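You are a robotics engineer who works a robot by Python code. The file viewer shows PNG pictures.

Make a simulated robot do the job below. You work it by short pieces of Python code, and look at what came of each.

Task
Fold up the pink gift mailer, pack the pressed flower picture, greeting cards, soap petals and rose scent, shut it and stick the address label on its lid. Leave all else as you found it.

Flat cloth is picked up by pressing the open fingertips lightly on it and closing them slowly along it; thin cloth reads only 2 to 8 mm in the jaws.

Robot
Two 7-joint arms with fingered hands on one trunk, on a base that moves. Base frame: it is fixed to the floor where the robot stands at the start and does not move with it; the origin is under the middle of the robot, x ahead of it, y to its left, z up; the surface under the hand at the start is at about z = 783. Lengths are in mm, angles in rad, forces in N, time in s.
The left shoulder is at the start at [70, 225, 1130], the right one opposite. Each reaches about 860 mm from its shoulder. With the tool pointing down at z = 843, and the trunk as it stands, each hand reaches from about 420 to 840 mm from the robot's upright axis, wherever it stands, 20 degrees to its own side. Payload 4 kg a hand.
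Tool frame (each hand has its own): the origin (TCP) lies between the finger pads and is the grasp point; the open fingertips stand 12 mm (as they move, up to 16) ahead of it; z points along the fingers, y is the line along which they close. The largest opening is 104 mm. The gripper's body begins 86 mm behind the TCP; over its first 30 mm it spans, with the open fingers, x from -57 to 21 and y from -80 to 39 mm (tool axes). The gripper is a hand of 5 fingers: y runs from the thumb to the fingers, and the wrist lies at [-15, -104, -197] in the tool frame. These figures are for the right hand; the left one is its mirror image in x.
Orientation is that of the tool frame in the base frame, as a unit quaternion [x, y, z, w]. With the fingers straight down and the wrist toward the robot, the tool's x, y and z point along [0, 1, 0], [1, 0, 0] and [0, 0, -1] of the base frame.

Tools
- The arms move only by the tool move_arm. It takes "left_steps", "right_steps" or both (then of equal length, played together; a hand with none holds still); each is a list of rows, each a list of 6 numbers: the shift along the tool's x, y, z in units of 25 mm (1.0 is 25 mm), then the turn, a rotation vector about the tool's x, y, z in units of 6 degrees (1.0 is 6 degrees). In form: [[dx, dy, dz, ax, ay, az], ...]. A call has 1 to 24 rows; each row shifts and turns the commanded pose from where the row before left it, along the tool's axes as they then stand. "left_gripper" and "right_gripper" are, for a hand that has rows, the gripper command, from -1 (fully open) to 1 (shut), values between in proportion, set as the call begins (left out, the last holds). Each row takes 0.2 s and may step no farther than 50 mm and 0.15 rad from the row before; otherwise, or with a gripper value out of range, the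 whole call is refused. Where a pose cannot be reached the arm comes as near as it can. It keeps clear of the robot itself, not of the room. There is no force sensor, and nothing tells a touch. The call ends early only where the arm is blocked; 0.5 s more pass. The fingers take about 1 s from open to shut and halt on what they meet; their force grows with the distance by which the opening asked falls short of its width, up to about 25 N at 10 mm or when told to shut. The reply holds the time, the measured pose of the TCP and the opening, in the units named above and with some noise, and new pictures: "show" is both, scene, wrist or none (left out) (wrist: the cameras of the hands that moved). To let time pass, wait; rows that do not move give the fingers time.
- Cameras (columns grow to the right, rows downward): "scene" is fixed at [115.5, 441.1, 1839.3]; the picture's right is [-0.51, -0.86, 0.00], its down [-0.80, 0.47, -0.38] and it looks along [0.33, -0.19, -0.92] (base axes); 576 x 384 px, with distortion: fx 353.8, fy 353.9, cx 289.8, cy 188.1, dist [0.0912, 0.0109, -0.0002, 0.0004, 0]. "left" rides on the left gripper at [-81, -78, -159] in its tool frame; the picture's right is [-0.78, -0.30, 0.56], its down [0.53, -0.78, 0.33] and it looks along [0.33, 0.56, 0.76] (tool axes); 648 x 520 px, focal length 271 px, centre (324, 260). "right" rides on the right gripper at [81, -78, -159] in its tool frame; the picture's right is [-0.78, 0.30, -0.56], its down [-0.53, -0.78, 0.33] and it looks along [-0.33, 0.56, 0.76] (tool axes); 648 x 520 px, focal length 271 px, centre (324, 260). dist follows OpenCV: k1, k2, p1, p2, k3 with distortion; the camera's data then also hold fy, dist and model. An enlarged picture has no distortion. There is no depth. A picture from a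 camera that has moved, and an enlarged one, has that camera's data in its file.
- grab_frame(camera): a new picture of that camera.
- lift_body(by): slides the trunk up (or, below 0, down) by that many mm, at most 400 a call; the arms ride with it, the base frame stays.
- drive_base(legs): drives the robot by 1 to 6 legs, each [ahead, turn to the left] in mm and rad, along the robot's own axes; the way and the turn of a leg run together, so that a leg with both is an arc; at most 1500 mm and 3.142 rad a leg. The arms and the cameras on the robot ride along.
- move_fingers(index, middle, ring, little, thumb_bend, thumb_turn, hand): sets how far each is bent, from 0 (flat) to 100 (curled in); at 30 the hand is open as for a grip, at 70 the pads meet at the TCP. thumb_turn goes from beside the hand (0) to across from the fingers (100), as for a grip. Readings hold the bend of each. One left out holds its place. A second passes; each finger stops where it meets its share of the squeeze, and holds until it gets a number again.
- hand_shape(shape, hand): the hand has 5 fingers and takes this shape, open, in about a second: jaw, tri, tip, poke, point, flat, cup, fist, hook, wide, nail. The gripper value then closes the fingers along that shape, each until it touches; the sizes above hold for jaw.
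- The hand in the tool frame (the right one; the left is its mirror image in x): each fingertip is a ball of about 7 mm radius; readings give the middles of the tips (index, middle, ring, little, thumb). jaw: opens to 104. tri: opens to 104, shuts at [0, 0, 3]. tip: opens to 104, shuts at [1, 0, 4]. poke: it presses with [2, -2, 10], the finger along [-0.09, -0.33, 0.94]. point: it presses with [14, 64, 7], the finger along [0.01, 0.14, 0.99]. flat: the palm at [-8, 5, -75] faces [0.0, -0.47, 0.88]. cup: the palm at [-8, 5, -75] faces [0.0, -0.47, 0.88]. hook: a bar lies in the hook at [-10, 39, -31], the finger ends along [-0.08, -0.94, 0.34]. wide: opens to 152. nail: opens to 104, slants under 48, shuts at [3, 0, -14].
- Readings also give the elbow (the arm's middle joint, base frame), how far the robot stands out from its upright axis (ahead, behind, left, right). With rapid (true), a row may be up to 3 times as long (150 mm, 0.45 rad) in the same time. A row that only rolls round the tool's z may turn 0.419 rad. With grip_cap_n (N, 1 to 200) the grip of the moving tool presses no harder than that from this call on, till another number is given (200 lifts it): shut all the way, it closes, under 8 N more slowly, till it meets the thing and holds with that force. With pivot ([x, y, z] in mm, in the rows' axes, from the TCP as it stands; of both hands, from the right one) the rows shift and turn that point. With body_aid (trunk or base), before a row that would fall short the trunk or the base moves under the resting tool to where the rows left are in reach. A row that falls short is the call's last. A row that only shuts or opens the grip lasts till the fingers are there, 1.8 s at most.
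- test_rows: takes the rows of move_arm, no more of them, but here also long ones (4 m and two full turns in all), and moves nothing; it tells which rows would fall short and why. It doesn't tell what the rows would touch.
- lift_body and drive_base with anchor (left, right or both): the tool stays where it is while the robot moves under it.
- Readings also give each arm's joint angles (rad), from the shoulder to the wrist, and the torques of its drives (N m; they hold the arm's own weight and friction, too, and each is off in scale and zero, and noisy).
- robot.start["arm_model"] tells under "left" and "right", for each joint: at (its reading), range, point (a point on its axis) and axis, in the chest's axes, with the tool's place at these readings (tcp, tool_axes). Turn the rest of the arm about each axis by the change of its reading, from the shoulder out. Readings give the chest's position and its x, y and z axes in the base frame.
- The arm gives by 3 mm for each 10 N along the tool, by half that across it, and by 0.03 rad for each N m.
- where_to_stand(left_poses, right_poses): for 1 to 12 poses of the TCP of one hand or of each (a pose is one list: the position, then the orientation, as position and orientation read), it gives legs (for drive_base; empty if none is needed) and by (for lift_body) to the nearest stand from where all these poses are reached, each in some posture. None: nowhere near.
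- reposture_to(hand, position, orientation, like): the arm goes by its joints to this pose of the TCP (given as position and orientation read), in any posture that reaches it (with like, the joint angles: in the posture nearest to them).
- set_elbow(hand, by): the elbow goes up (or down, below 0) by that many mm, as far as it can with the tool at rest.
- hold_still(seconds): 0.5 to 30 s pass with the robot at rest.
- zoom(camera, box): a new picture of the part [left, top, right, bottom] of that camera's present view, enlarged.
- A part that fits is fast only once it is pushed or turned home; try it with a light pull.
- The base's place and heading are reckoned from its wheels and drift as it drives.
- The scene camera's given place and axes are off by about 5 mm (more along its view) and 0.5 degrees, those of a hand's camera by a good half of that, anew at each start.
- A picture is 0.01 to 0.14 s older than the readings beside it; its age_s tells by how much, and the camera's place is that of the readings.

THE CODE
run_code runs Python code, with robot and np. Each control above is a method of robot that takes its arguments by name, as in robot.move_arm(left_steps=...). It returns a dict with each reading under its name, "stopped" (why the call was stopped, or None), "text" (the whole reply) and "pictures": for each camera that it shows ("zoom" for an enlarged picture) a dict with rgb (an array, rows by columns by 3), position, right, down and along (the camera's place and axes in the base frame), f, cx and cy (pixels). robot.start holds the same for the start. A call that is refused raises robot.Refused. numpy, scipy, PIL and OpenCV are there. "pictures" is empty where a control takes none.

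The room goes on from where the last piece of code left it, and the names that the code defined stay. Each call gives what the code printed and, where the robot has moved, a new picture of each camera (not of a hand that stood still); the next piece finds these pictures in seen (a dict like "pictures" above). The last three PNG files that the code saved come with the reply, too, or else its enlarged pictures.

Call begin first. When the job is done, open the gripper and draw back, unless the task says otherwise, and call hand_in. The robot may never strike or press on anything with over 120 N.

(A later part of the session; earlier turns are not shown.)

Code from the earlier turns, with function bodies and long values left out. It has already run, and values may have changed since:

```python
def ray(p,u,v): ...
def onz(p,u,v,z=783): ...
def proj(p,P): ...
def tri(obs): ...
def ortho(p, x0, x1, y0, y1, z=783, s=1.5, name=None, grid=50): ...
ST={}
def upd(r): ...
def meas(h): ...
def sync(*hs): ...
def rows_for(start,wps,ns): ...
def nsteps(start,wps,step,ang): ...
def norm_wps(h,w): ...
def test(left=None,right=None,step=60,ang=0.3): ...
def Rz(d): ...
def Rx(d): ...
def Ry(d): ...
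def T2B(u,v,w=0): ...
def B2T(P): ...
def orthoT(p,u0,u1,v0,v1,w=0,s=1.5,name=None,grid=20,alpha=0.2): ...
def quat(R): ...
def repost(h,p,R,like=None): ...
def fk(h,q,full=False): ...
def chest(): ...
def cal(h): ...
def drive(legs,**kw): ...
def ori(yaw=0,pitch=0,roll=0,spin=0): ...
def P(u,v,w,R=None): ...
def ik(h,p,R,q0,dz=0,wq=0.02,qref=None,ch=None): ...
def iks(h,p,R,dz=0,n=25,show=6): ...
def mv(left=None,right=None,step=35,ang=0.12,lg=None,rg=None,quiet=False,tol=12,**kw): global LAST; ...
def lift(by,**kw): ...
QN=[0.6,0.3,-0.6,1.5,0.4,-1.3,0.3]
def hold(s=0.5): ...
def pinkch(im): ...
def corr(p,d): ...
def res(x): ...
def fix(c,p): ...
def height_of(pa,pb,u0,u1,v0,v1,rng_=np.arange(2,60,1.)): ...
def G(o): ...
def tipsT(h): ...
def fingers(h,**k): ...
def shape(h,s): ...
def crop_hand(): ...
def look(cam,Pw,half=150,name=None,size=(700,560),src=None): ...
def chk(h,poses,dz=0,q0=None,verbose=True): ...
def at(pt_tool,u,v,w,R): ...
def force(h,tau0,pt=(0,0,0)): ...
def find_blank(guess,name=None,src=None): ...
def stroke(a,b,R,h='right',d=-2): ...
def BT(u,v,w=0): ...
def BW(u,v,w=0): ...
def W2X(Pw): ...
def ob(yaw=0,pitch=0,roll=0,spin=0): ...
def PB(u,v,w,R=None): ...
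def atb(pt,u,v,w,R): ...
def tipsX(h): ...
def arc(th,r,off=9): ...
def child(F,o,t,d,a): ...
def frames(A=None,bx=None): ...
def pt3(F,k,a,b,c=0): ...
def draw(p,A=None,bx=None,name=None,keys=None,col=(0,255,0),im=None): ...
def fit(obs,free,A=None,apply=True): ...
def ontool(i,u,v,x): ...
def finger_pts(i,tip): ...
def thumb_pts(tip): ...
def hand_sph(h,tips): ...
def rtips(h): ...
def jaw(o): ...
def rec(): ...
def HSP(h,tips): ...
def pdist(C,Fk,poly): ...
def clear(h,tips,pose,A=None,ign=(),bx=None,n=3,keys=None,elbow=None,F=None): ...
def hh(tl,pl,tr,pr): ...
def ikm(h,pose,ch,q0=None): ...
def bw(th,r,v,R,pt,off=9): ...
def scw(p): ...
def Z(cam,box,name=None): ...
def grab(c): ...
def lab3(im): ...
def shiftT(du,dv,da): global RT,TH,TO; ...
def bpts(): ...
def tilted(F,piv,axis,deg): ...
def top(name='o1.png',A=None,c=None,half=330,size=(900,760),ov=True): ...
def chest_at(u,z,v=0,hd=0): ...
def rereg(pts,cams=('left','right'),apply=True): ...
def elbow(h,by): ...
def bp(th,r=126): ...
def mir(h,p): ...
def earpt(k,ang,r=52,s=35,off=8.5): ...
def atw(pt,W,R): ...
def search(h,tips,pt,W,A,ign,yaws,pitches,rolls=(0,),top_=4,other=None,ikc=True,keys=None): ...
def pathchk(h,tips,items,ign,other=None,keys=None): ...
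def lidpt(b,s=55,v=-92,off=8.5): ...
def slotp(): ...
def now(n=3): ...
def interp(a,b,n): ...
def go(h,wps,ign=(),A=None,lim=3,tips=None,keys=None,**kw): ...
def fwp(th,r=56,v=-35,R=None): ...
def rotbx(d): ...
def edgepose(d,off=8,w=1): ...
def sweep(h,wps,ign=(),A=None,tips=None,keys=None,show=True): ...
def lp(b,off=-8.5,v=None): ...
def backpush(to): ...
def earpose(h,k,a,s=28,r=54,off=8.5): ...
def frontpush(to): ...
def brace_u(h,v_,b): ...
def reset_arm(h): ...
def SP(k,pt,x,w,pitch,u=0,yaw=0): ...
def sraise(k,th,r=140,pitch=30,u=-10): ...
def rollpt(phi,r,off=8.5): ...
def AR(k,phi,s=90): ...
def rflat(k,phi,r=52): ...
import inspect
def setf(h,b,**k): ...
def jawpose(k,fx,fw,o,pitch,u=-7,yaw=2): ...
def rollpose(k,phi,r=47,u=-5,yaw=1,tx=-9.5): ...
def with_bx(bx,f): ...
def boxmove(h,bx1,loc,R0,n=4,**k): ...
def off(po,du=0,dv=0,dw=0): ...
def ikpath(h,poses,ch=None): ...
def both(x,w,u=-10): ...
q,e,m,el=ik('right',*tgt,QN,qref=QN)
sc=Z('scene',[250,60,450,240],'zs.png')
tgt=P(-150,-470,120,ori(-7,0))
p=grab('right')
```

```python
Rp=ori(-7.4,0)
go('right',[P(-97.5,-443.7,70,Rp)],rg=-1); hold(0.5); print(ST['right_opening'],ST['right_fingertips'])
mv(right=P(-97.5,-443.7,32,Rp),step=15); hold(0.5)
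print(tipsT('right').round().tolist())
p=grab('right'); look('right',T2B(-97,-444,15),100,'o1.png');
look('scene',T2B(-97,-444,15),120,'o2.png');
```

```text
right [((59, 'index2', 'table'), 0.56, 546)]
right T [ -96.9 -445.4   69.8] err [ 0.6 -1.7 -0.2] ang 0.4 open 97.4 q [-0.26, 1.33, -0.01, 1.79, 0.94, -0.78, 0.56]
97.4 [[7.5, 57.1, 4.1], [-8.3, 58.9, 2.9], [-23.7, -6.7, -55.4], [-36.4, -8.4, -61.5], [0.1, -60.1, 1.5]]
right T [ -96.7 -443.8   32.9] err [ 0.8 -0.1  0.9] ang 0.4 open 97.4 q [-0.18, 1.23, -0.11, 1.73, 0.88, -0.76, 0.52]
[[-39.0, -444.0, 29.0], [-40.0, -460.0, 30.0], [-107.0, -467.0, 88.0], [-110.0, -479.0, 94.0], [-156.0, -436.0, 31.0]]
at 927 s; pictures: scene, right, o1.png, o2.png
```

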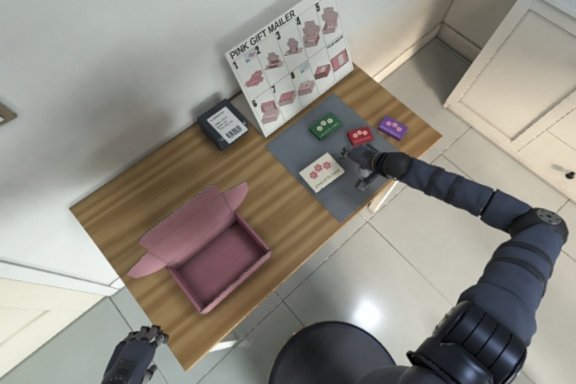

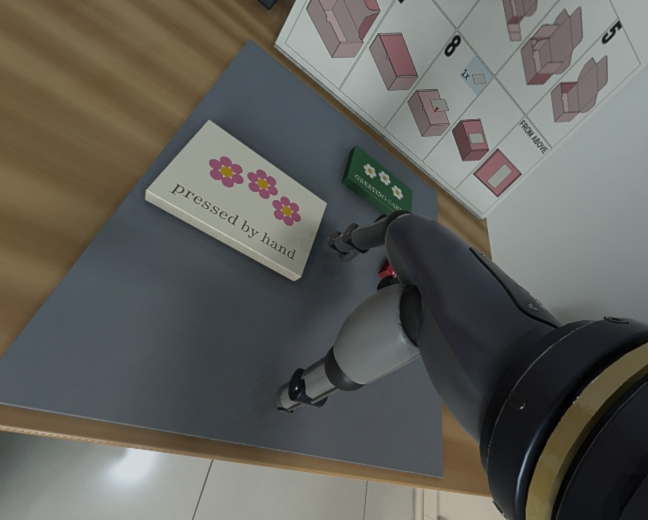

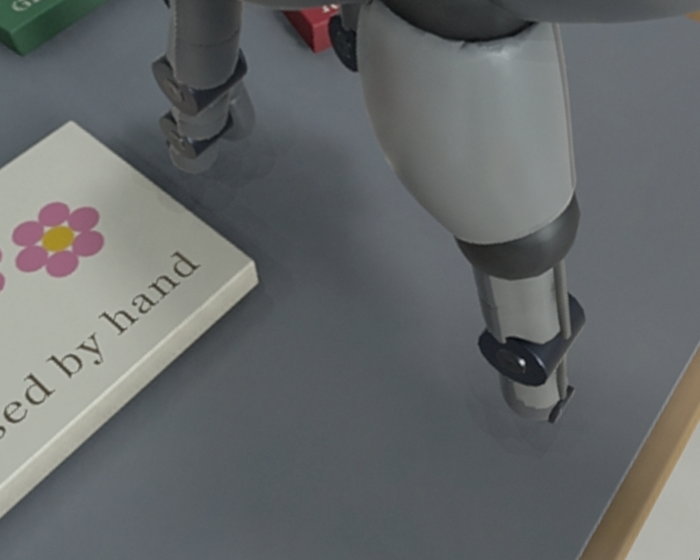

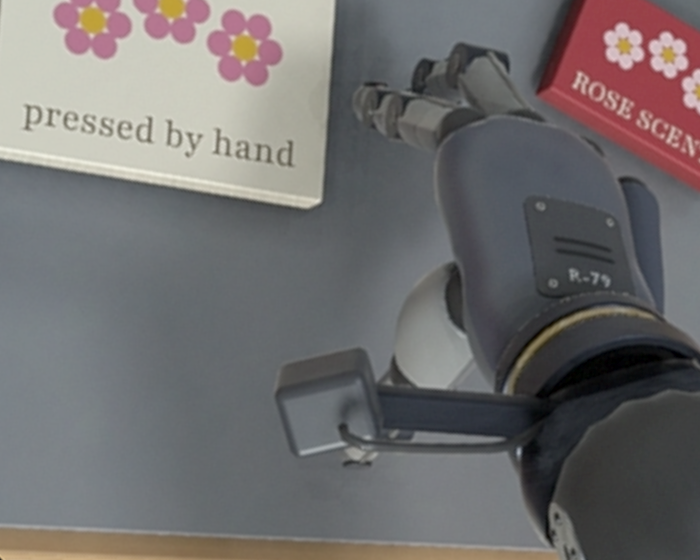

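```python
mv(right=[P(-97.5,-443.7,80,Rp),P(-130,-520,130,Rp)],step=25); hold(1.0)
p=grab('right'); orthoT(p,-200,200,-720,-240,w=16,s=2,name='o1.png')
sc=Z('scene',[250,60,450,240],'zs.png'); orthoT(sc,-200,200,-720,-240,w=16,s=2,name='o2.png')
top('o3.png',half=260);
```

```text
right T [-129.1 -521.1  130.4] err [ 0.9 -1.1  0.4] ang 0.5 open 97.4 q [-0.65, 1.23, 0.63, 1.73, 1.21, -0.93, 0.16]
at 935 s; pictures: scene, right, zs.png, o2.png, o3.png
```

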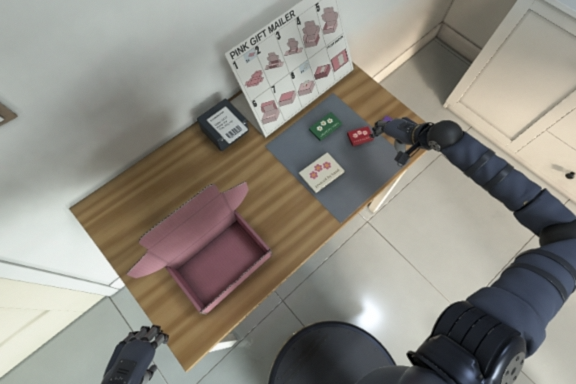

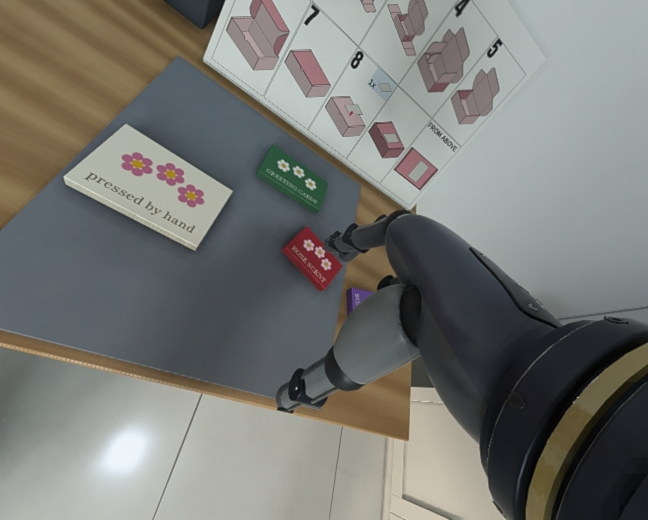

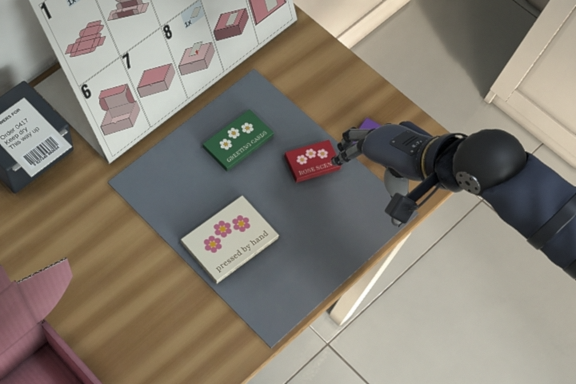

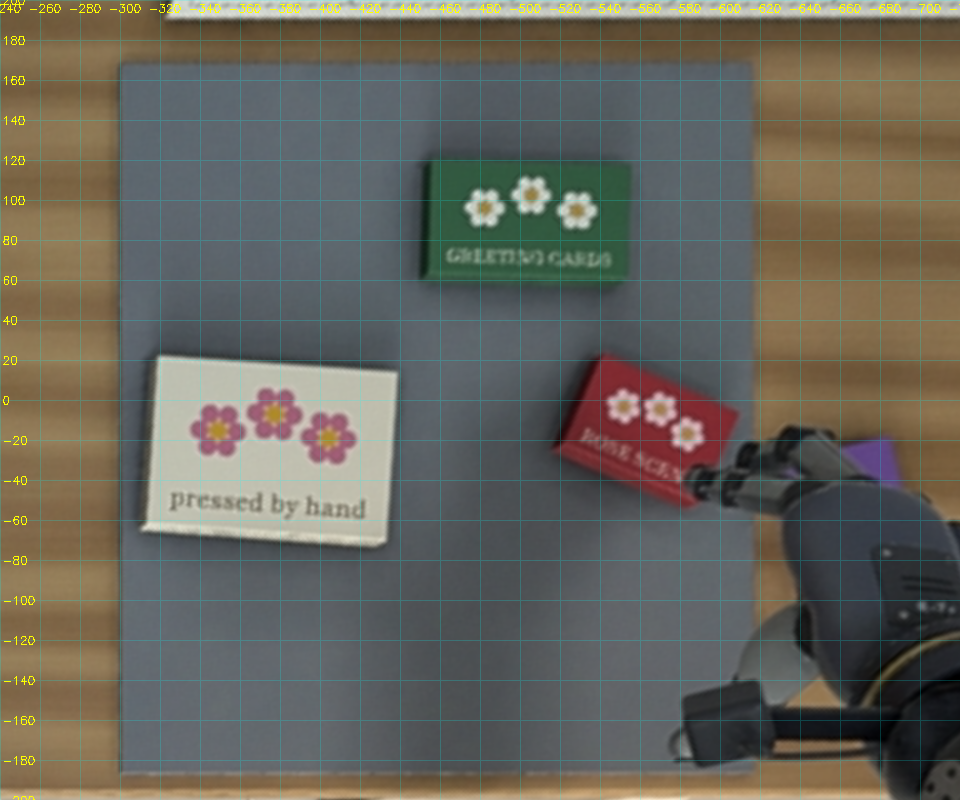

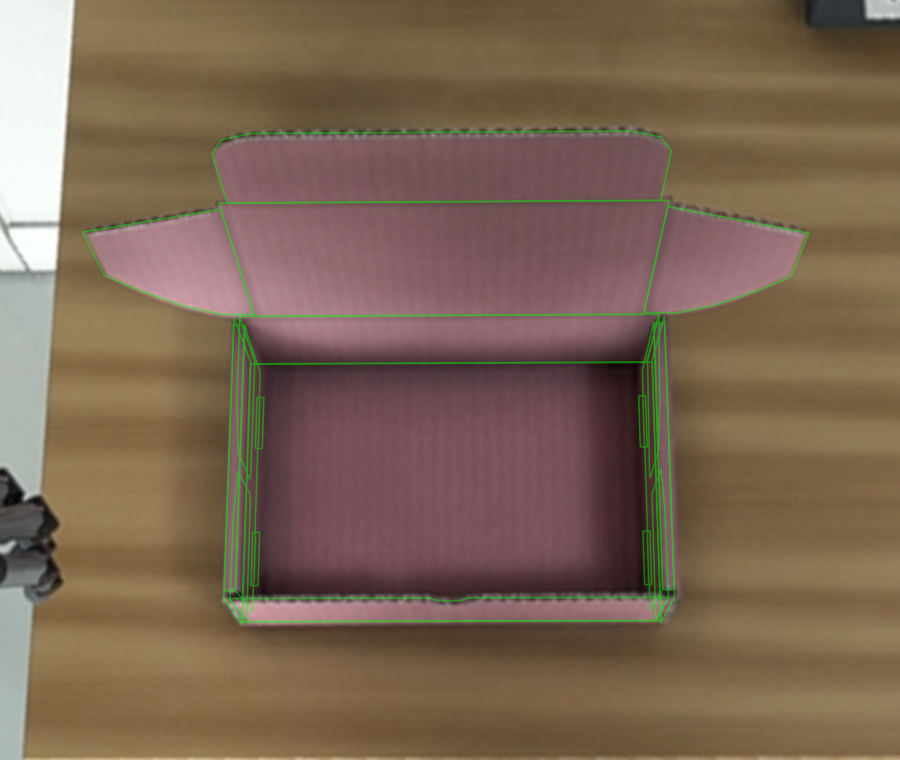

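```python
Rp=ori(-4,0)
go('right',[P(-26,-375.3,90,Rp)]); 
mv(right=P(-26,-375.3,34,Rp),step=15); hold(0.5)
p=grab('right'); orthoT(p,-130,80,-480,-270,w=16,s=4,name='o1.png'); print(tipsT('right').round().tolist())
```

```text
right [((79, 'index2', 'table'), 0.06, 483)]
right T [ -24.  -375.5   91.8] err [ 2.  -0.2  1.8] ang 0.2 open 97.4 q [-1.03, 2.05, 0.4, 1.72, 0.94, -0.42, 1.21]
right T [ -25.4 -377.1   35.2] err [ 0.6 -1.8  1.2] ang 0.2 open 97.4 q [-1.15, 2.25, 0.22, 1.63, 0.33, -0.26, 2.0]
[[32.0, -373.0, 31.0], [33.0, -389.0, 32.0], [-33.0, -400.0, 91.0], [-36.0, -413.0, 97.0], [-85.0, -372.0, 34.0]]
at 941 s; pictures: scene, right, o1.png
```

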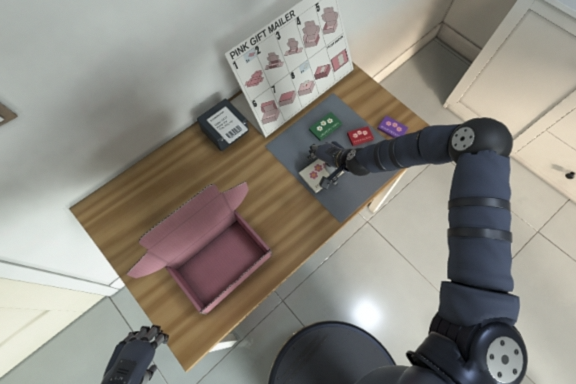

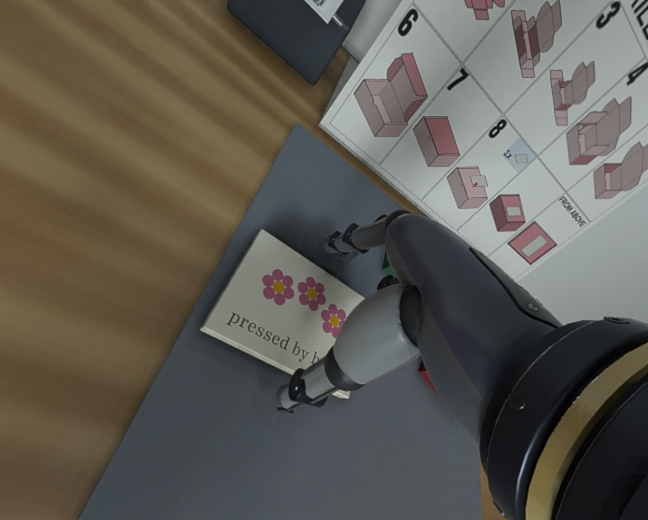

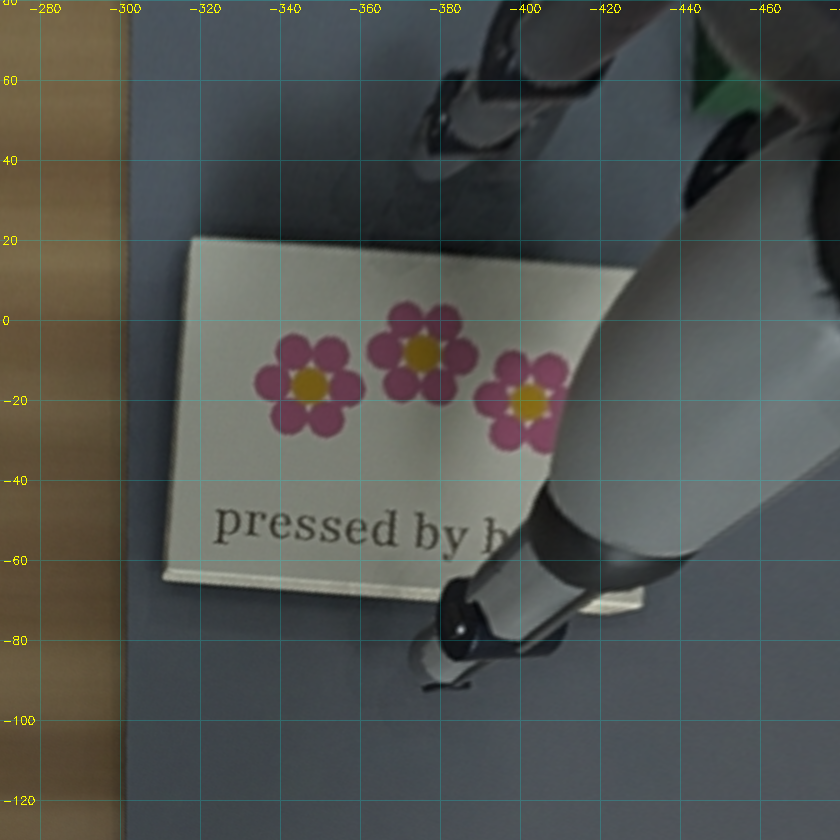

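```python
print(B2T(ST['right_elbow']))
mv(right=P(-25.5,-374.5,60,Rp),step=15)
elbow('right',-330)
print(B2T(ST['right_elbow']),ST['right_joint angles'],B2T(meas('right')[0]))
```

```text
[-300.4 -430.8  486.8]
right T [ -25.9 -375.6   60.8] err [-0.4 -1.1  0.8] ang 0.2 open 97.4 q [-1.05, 2.28, 0.14, 1.68, 0.39, -0.25, 1.98]
right [-1.13, 2.1, 0.38, 1.67, 0.75, -0.36, 1.43] [-334.7 -459.1  479.1]
[-334.7 -459.1  479.1] [-1.131, 2.105, 0.382, 1.674, 0.75, -0.356, 1.429] [ -25.7 -376.1   60.6]
at 945 s; pictures: scene, right
```

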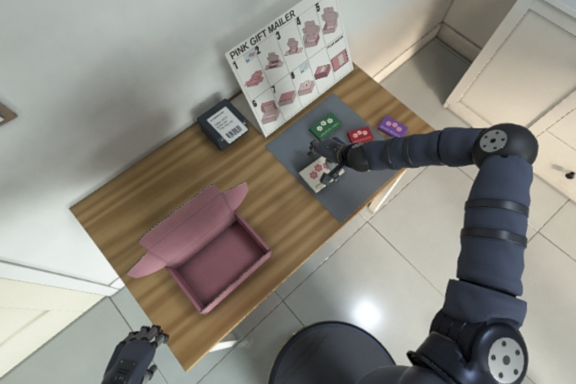

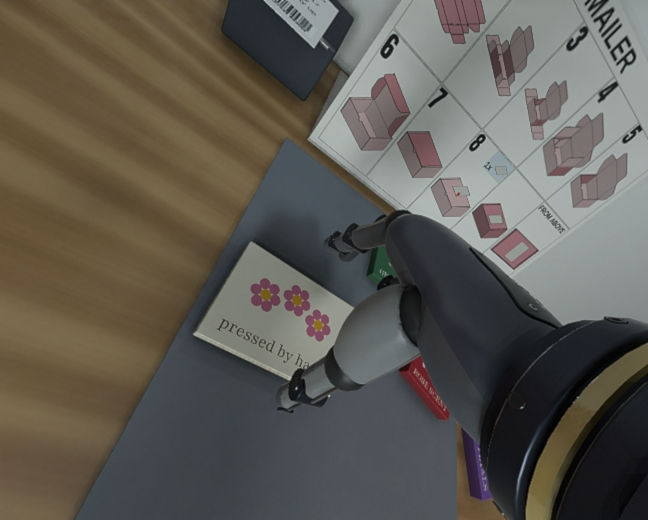

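```python
go('right',[P(-40,-380,130,Rp),P(-110,-400,190,ori(0,5))])
tgt=P(-110,-400,190,ori(0,5)); q,e,m,el=ik('right',*tgt,[0.2,0.8,-0.3,1.9,0.6,-1.2,0.3],qref=[0.2,0.8,-0.3,1.9,0.6,-1.2,0.3]); print(q,e,m,B2T(el))
repost('right',*tgt,like=q); hold(); print(B2T(ST['right_elbow']))
```

```text
right [((72, 'index2', 'table'), 0.15, 483), ((131, 'thumb2', 'table'), 0.45, 499)]
right T [-109.8 -399.6  191.2] err [0.2 0.4 1.2] ang 0.3 open 97.4 q [-0.07, 2.04, -0.45, 2.06, 0.98, -0.32, 1.08]
[-0.1  0.9  0.4  2.1  0.9 -1.4  0.2] 0.012072375347443851 0.4537594559724094 [-497.  -447.4  219.6]
right [368.7  65.  970. ] [-0.08, 0.89, 0.45, 2.07, 0.91, -1.41, 0.16] elbow [2.6, -66.2, 998.6]
[-496.9 -447.4  219.7]
at 952 s; pictures: scene, right
```

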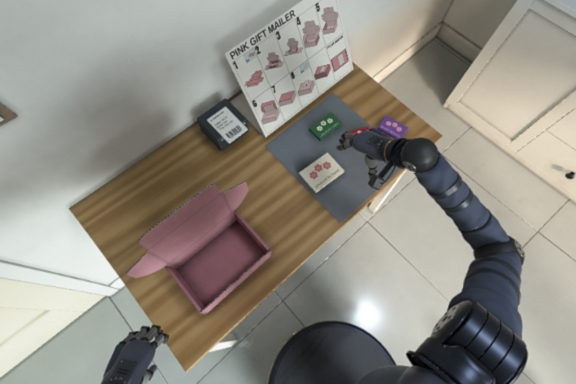

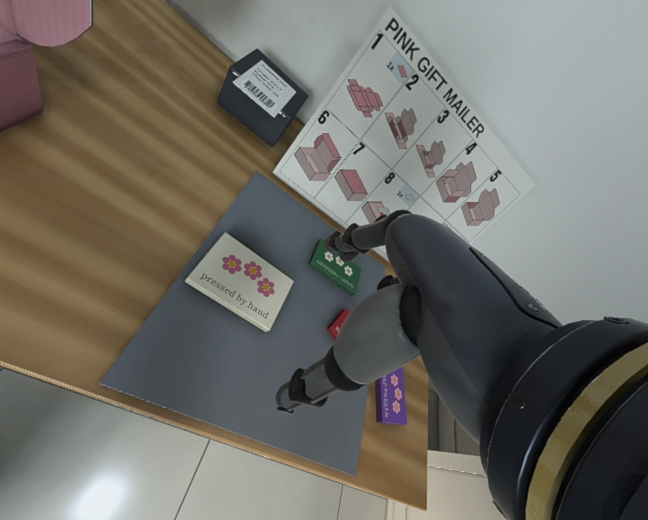

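```python
go('right',[P(-25.5,-374.3,90,Rp)])
mv(right=P(-25.5,-374.3,36,Rp),step=20,quiet=True); 
p=grab('right'); orthoT(p,-130,80,-480,-270,w=16,s=3,name='o1.png')
mv(right=P(-25.5,-374.3,14.5,Rp),step=8); hold(0.5); print(tipsT('right').round(1).tolist())
look('right',T2B(-25,-374,15),100,'o2.png');
```

```text
right [((79, 'index2', 'table'), 0.49, 482)]
right T [ -27.9 -374.3   87.8] err [-2.4 -0.  -2.2] ang 0.2 open 97.4 q [0.23, 0.78, -0.01, 1.72, 0.66, -1.27, 0.22]
right T [ -25.6 -374.5   14.1] err [-0.1 -0.2 -0.4] ang 0.2 open 97.4 q [0.17, 0.71, -0.04, 1.6, 0.6, -1.09, 0.18]
[[32.0, -370.9, 10.2], [32.4, -387.2, 10.9], [-34.1, -397.2, 69.6], [-36.7, -409.7, 75.7], [-85.5, -370.0, 12.4]]
at 960 s; pictures: scene, right, o1.png, o2.png
```

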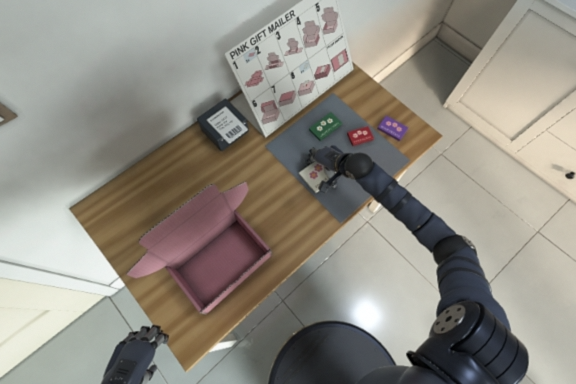

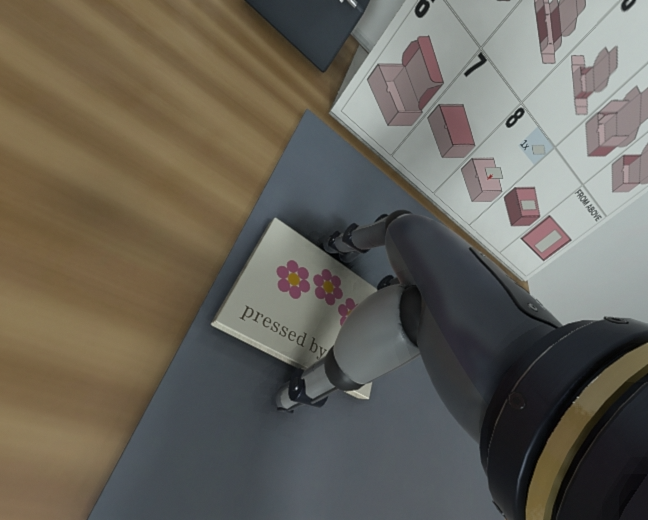

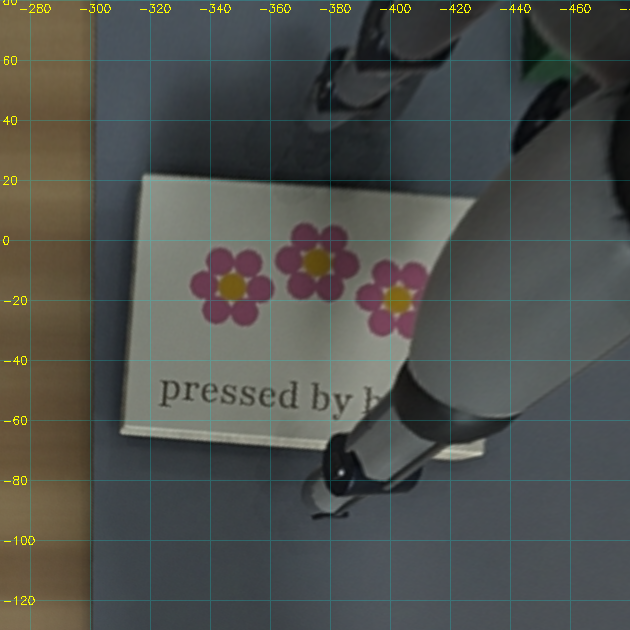

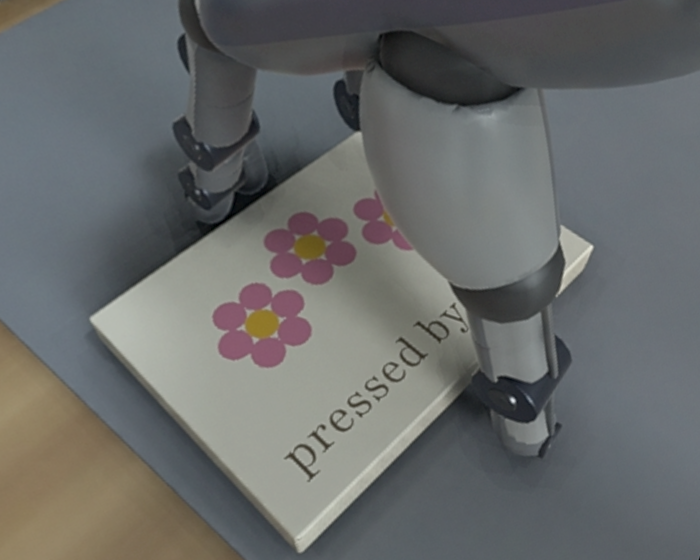

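```python
mv(right=P(-25,-374.3,13,Rp),step=8,quiet=True)
mv(right=P(-25,-374.3,13,Rp),rg=1,grip_cap_n=10); hold(1.0); print(ST['right_opening'],tipsT('right').round(1).tolist())
mv(right=P(-25,-374.3,45,Rp),step=8); hold(0.5); print(ST['right_opening'])
look('right',T2B(-25,-374,45),100,'o2.png'); look('left',T2B(-25,-374,45),110,'o1.png');
```

```text
right T [ -24.9 -374.4   15.6] err [ 0.1 -0.1  2.6] ang 0.4 open 91.8 q [0.17, 0.7, -0.04, 1.6, 0.6, -1.09, 0.18]
91.4 [[28.4, -371.1, 9.3], [21.9, -387.8, 11.1], [-33.7, -399.7, 69.8], [-36.0, -410.7, 76.8], [-74.6, -371.5, 8.7]]
right T [ -25.  -374.8   44.4] err [-0.  -0.5 -0.6] ang 0.2 open 89.8 q [0.2, 0.74, -0.03, 1.65, 0.63, -1.17, 0.2]
89.8
at 967 s; pictures: scene, right, o2.png, o1.png
```

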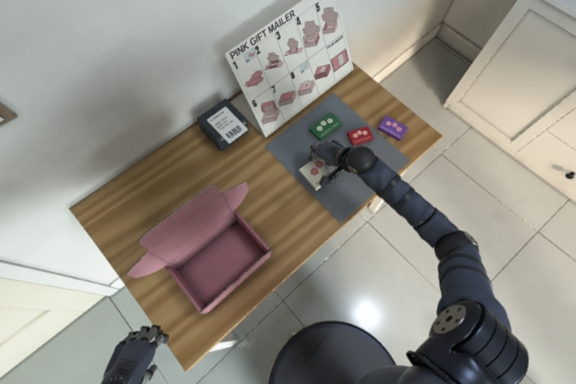

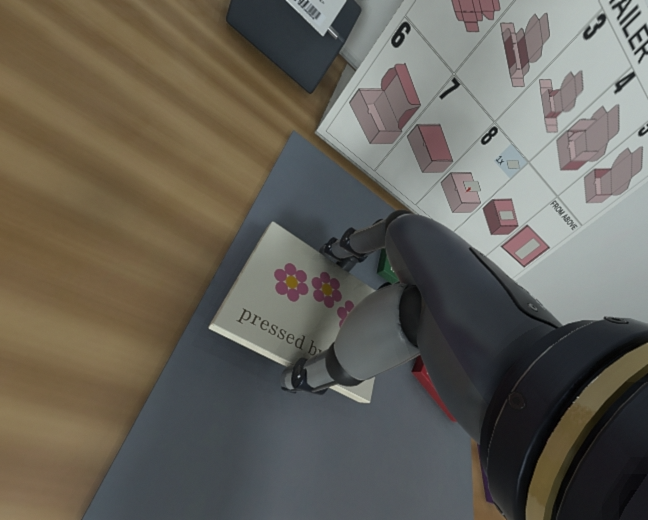

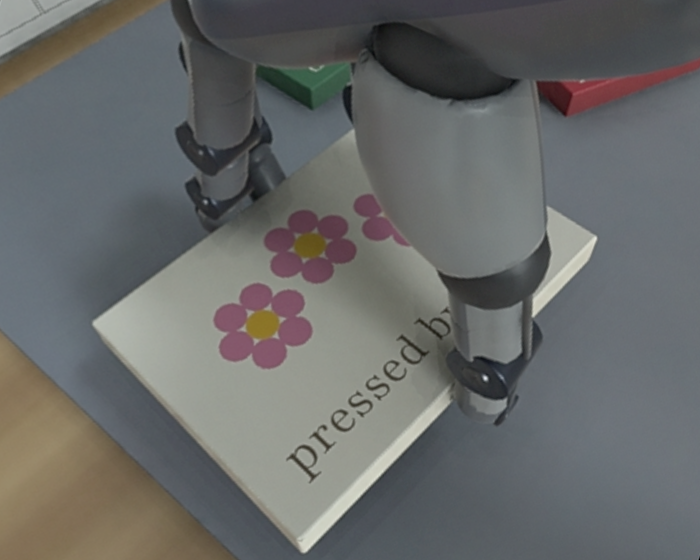

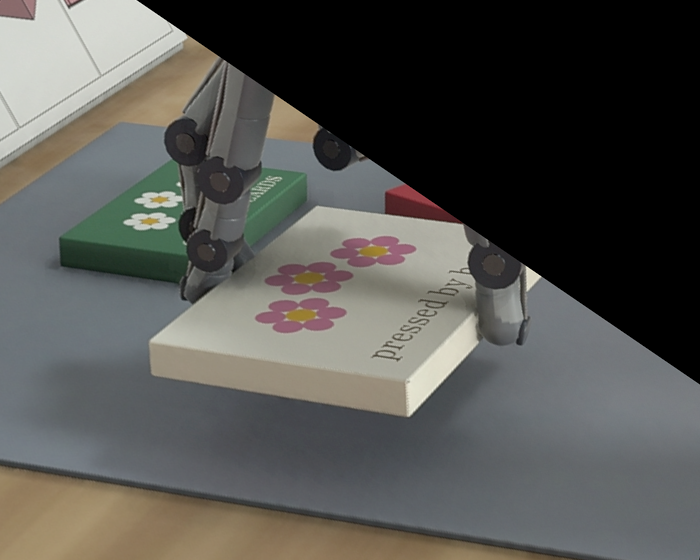

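```python
go('right',[P(-30,-374,125,Rp),P(-100,-250,125,ori(35,0)),P(-90,-70,125,ori(75,0)),PB(-15,33,120,ob(90,0)),PB(2,33,105,ob(90,0))],step=25,ang=0.09)
print(ST['right_opening'])
print(clear('right',rtips('right'),PB(3,33,14,ob(90,0)),ign=[('','base'),('','table')],n=5))
top('o1.png',half=200,c=BW(0,0,60)); look('left',BW(0,33,90),130,'o2.png'); look('right',BW(0,33,60),140,'o3.png');
```

```text
right [((52, 'index2', 'table'), 0.64, 480), ((110, 'middle0', 'dr'), 0.49, 436), ((32, 'index2', 's1r'), 0.49, 236), ((32, 'thumb2', 's1r'), 0.48, 108), ((25, 'palm', 'lid'), 0.53, 121)]
right T [-36.5  69.5 104.8] err [ 1.5 -1.5 -0.2] ang 0.1 open 90.6 q [0.84, 0.17, -0.71, 1.35, 1.13, -1.46, -0.8]
90.6
[(11, 'middle0', 's2l'), (14, 'middle0', 'bl'), (17, 'middle0', 'sl'), (20, 'middle0', 'fl'), (21, 'wrist', 'lid')]
at 973 s; pictures: scene, right, o1.png, o2.png, o3.png
```

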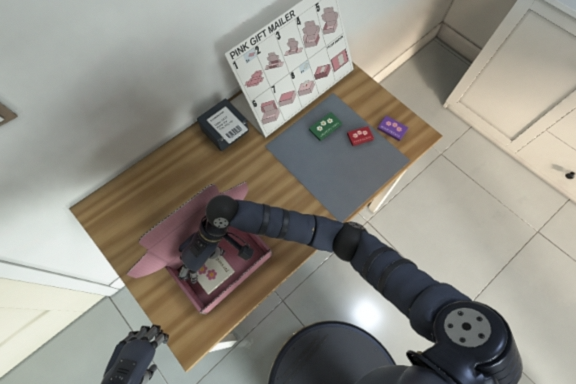

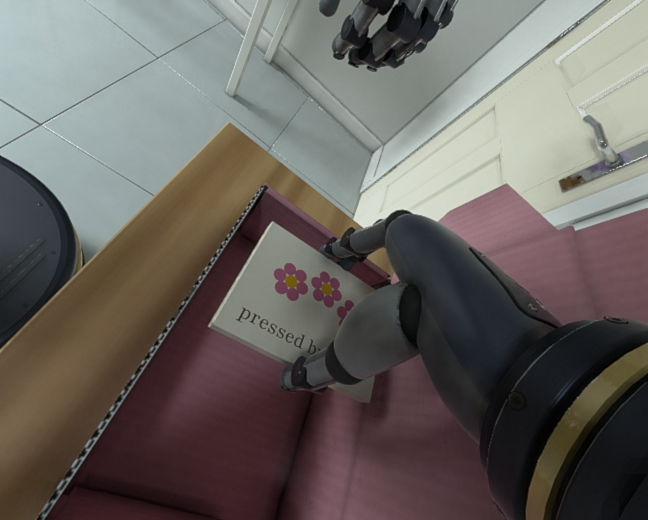

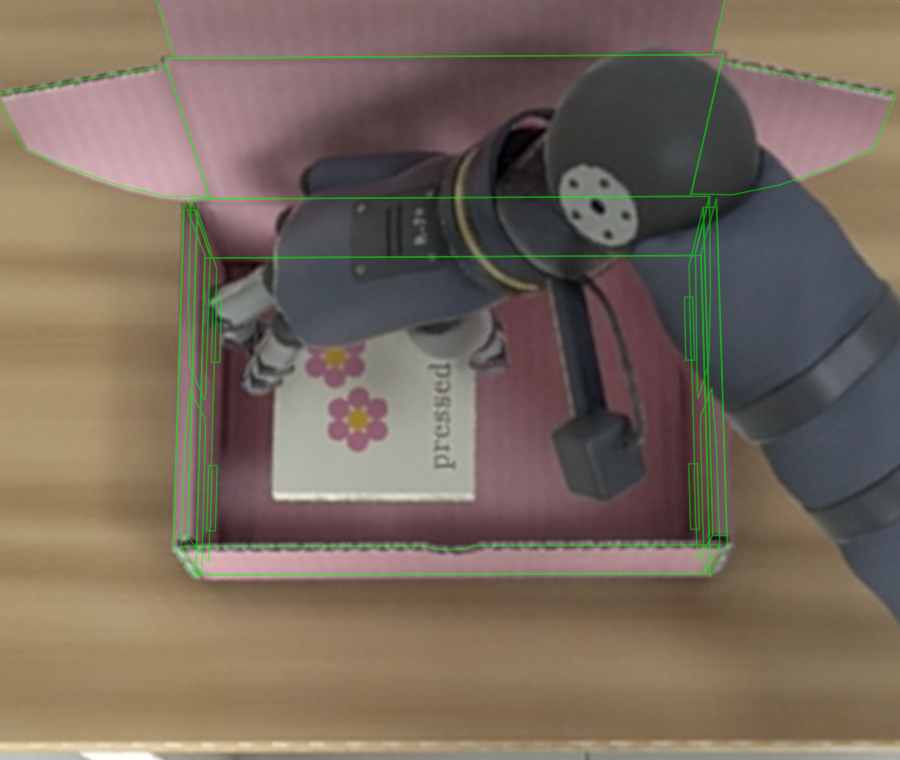

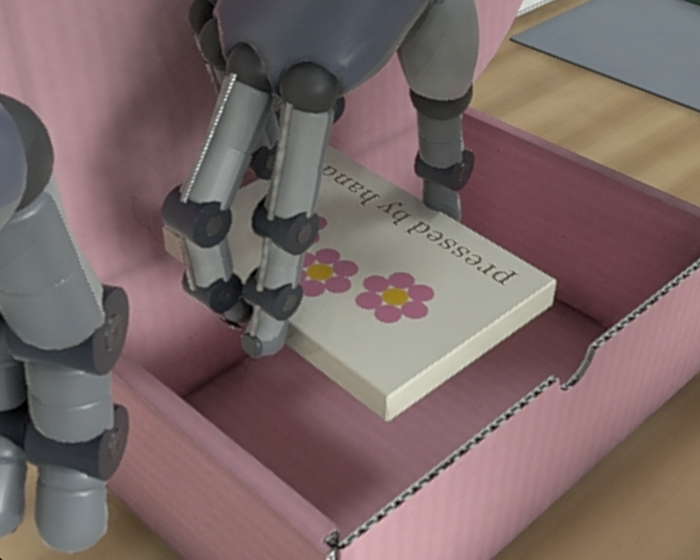

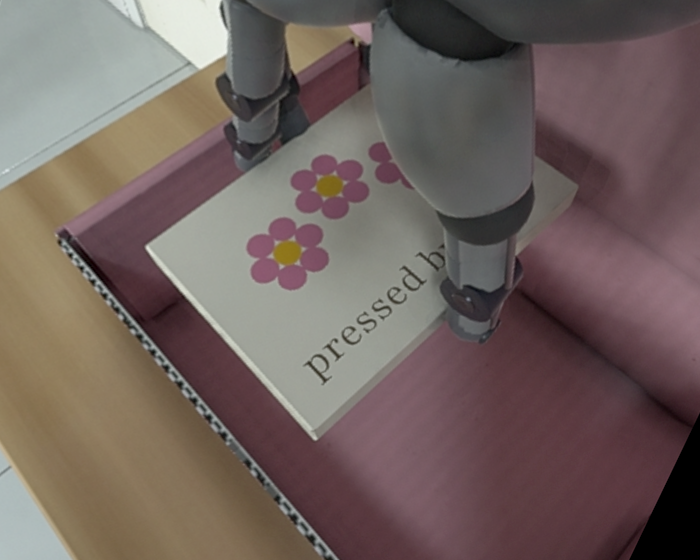

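```python
v=look('scene',BW(0,0,60),200,size=(900,760))
for px in ((273,493),(475,494),(212,305)):
    print(W2X(onz(v,*px,z=T2B(0,0,104 if px[1]>400 else 145)[2])).round(1))
mv(right=[PB(3,30,60,ob(90,0))],step=12)
look('left',BW(0,33,60),130,'o2.png')
mv(right=[PB(3,30,22,ob(90,0))],step=10)
top('o1.png',half=200,c=BW(0,0,60)); look('right',BW(0,33,20),140,'o3.png');
```

```text
[-60.4  73.6 104. ]
[-61.1 -11.2 104. ]
[  9.8  96.3 145. ]
right T [-36.1  67.4  61.2] err [ 0.9 -0.6  1.2] ang 0.2 open 85.5 q [0.79, 0.17, -0.73, 1.28, 1.11, -1.39, -0.87]
right T [-36.2  68.5  23. ] err [0.8 0.5 1. ] ang 0.2 open 85.5 q [0.75, 0.16, -0.74, 1.21, 1.1, -1.32, -0.94]
at 975 s; pictures: scene, right, o2.png, o1.png, o3.png
```

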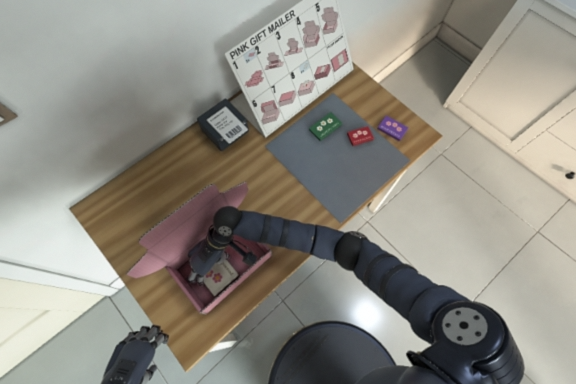

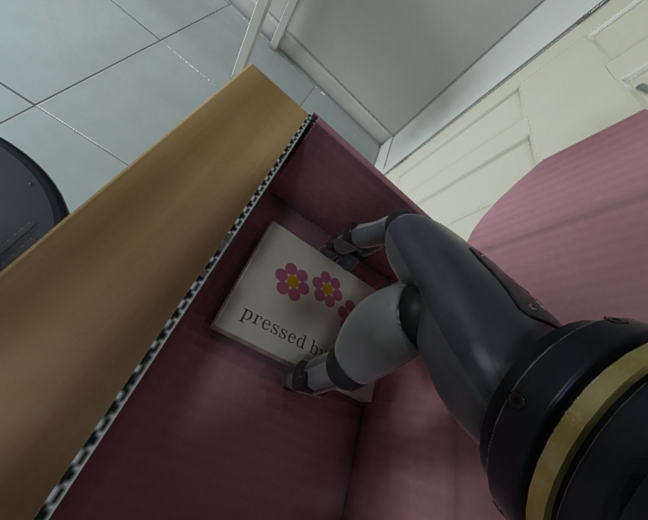

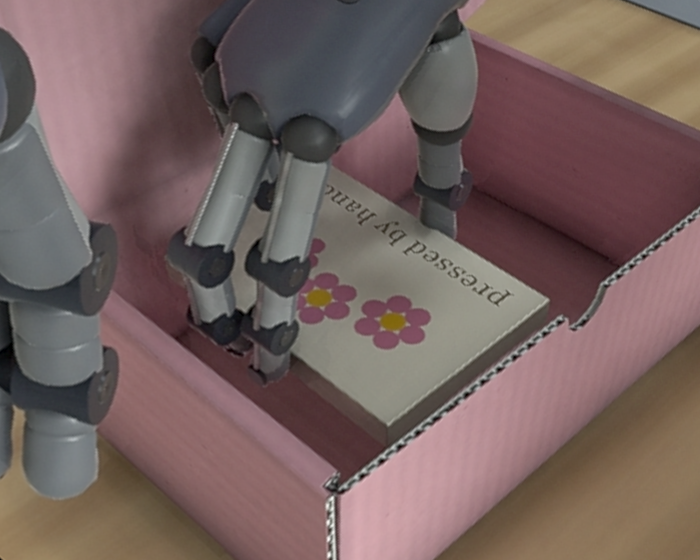

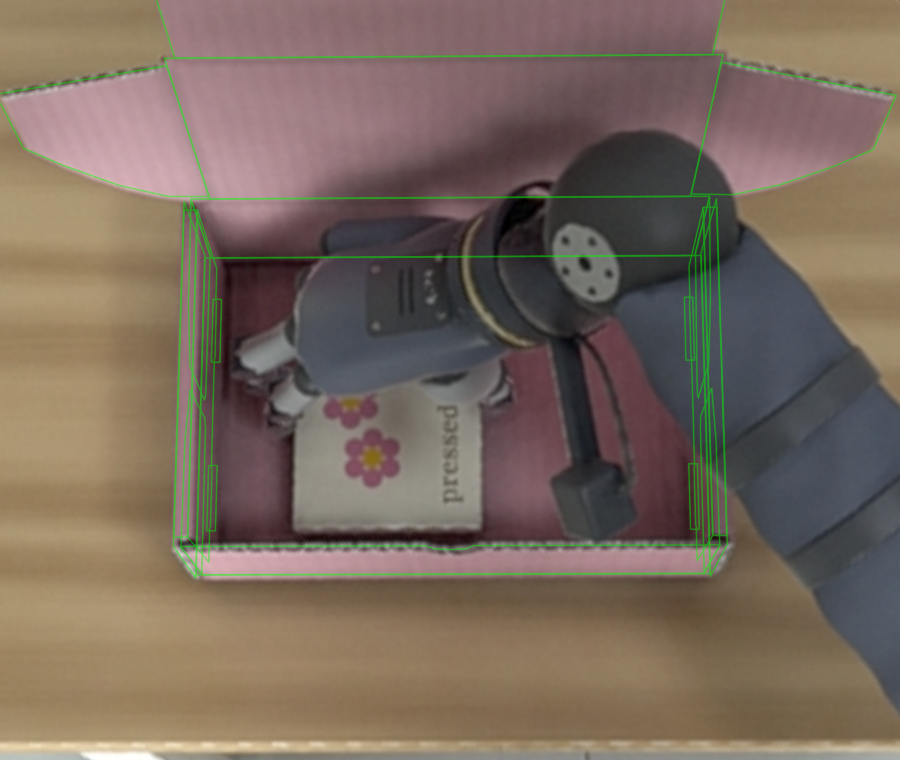

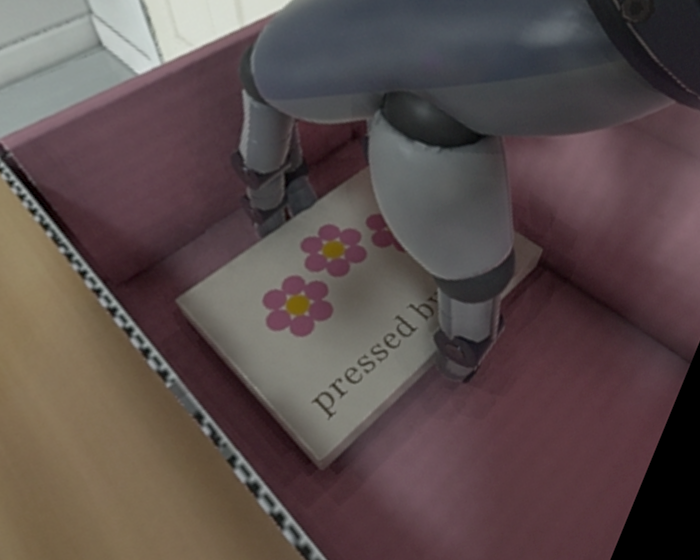

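```python
mv(right=[PB(9,34,20,ob(90,0)),PB(9,34,13,ob(90,0))],step=4); hold(0.5)
mv(right=PB(9,34,13.5,ob(90,0)),rg=G(100)); hold(0.8); print(ST['right_opening'],tipsX('right').round().tolist())
mv(right=[PB(8,33,50,ob(90,0)),PB(0,30,120,ob(90,0))],step=15)
go('right',[P(-90,-70,135,ori(70,0)),P(-80,-250,130,ori(30,0)),P(20,-480,100,ori(-5,0))],rg=G(80))
top('o1.png',half=200,c=BW(0,0,60))
p=grab('right'); orthoT(p,-10,190,-620,-400,w=16,s=4,name='o2.png');
```

```text
right T [-31.1  72.7  14.6] err [-0.1  0.7  1.6] ang 0.0 open 88.7 q [0.76, 0.13, -0.74, 1.15, 1.1, -1.3, -0.98]
right T [-30.   72.6  15.1] err [1.  0.6 1.6] ang 0.2 open 94.3 q [0.76, 0.13, -0.74, 1.15, 1.1, -1.3, -0.98]
94.3 [[1.0, 87.0, 10.0], [19.0, 88.0, 12.0], [34.0, 30.0, 81.0], [47.0, 28.0, 86.0], [10.0, -18.0, 11.0]]
right T [-38.1  67.7 122.2] err [ 1.9 -0.3  2.2] ang 0.2 open 98.0 q [0.86, 0.18, -0.7, 1.38, 1.14, -1.49, -0.77]
right [((33, 'little0', 'lid'), 0.5, 129), ((42, 'index2', 's1r'), 0.51, 256), ((88, 'middle2', 'table'), 0.56, 439)]
right T [  21.5 -480.3  101.9] err [ 1.5 -0.3  1.9] ang 0.2 open 80.4 q [0.47, 0.84, -0.04, 1.3, 0.82, -1.19, -0.06]
at 989 s; pictures: scene, right, o1.png, o2.png
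```

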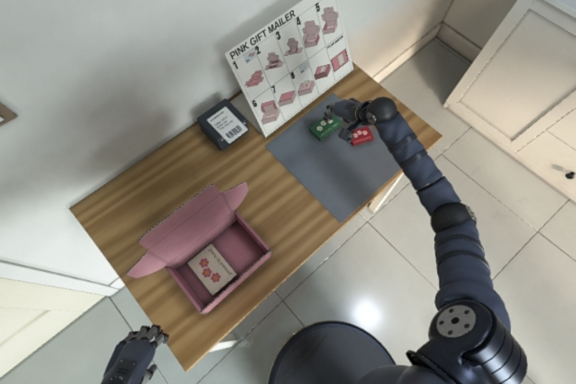

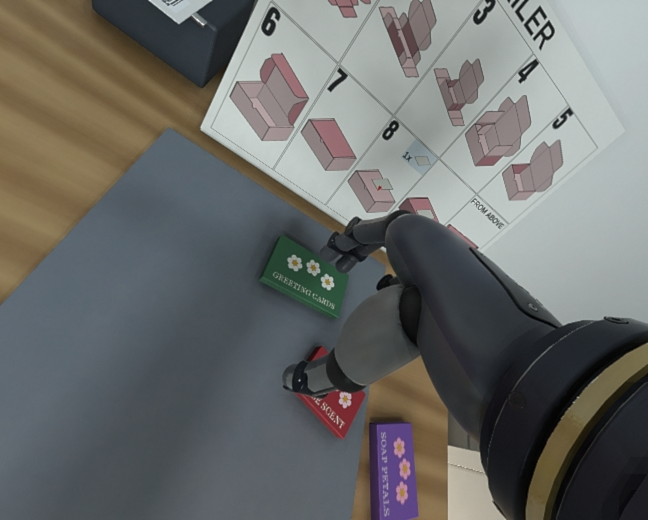

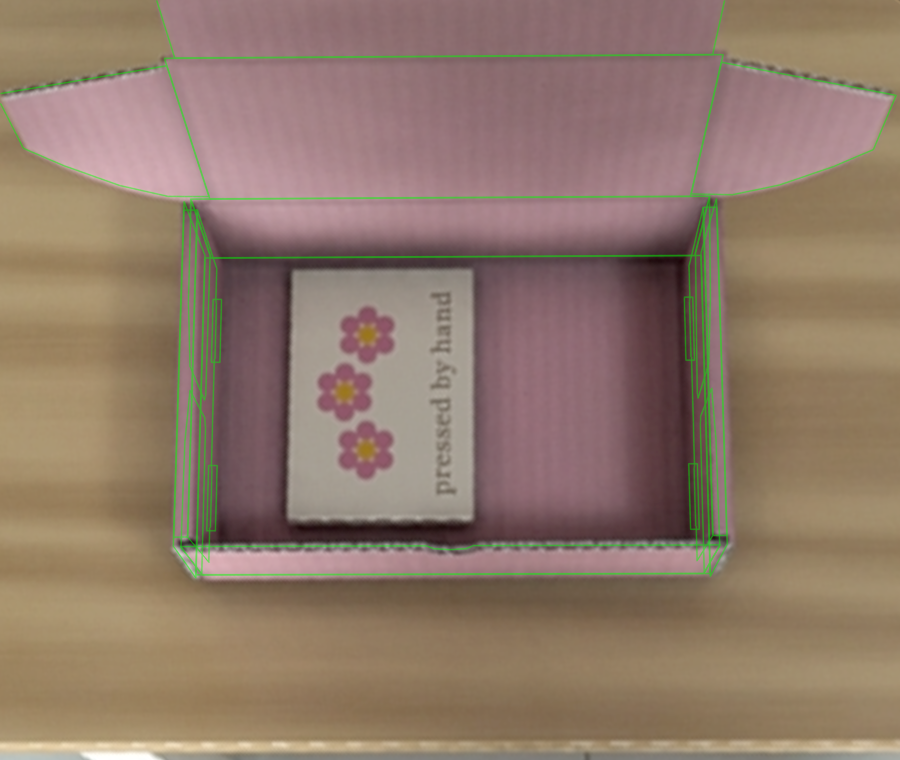

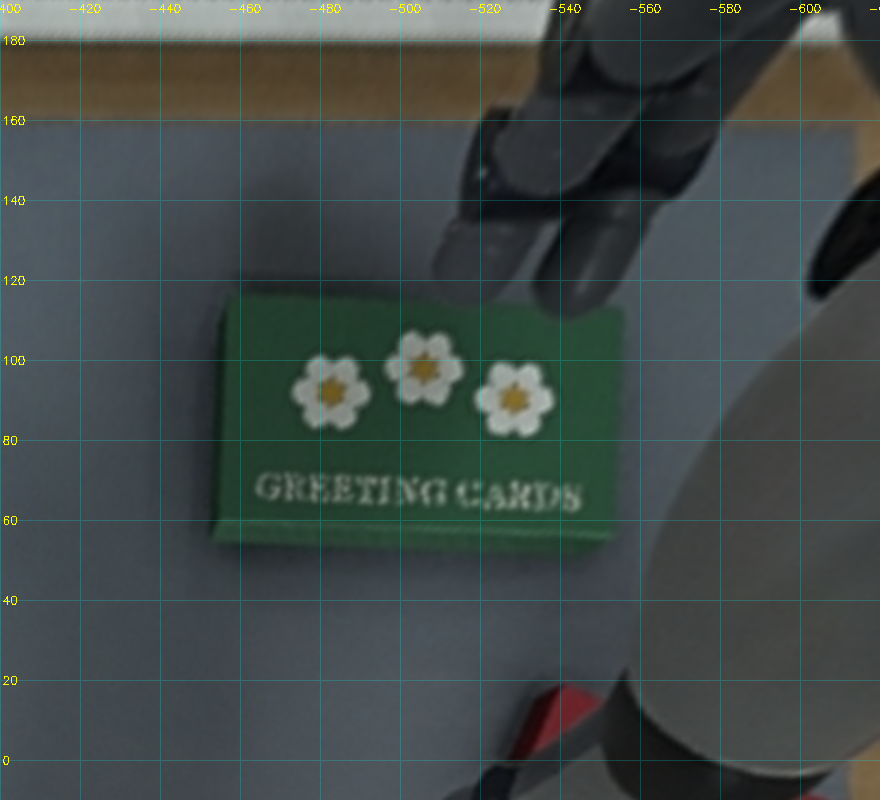

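```python
Rc=ori(-2,0)
go('right',[P(86.5,-505,70,Rc)]); mv(right=P(86.5,-505,36,Rc),step=15); hold(0.5)
p=grab('right'); orthoT(p,-10,190,-620,-400,w=16,s=4,name='o2.png'); print(tipsT('right').round().tolist())
```

```text
right [((58, 'index2', 'table'), 0.71, 598)]
right T [  86.7 -505.9   72.7] err [ 0.2 -0.9  2.7] ang 0.3 open 80.4 q [0.83, 0.71, -0.16, 0.74, 0.82, -1.03, -0.39]
right T [  86.2 -504.8   36.9] err [-0.3  0.2  0.9] ang 0.2 open 80.4 q [0.83, 0.68, -0.15, 0.64, 0.84, -0.95, -0.47]
[[133.0, -498.0, 33.0], [133.0, -516.0, 33.0], [79.0, -530.0, 92.0], [77.0, -541.0, 99.0], [38.0, -503.0, 34.0]]
at 992 s; pictures: scene, right, o2.png
```

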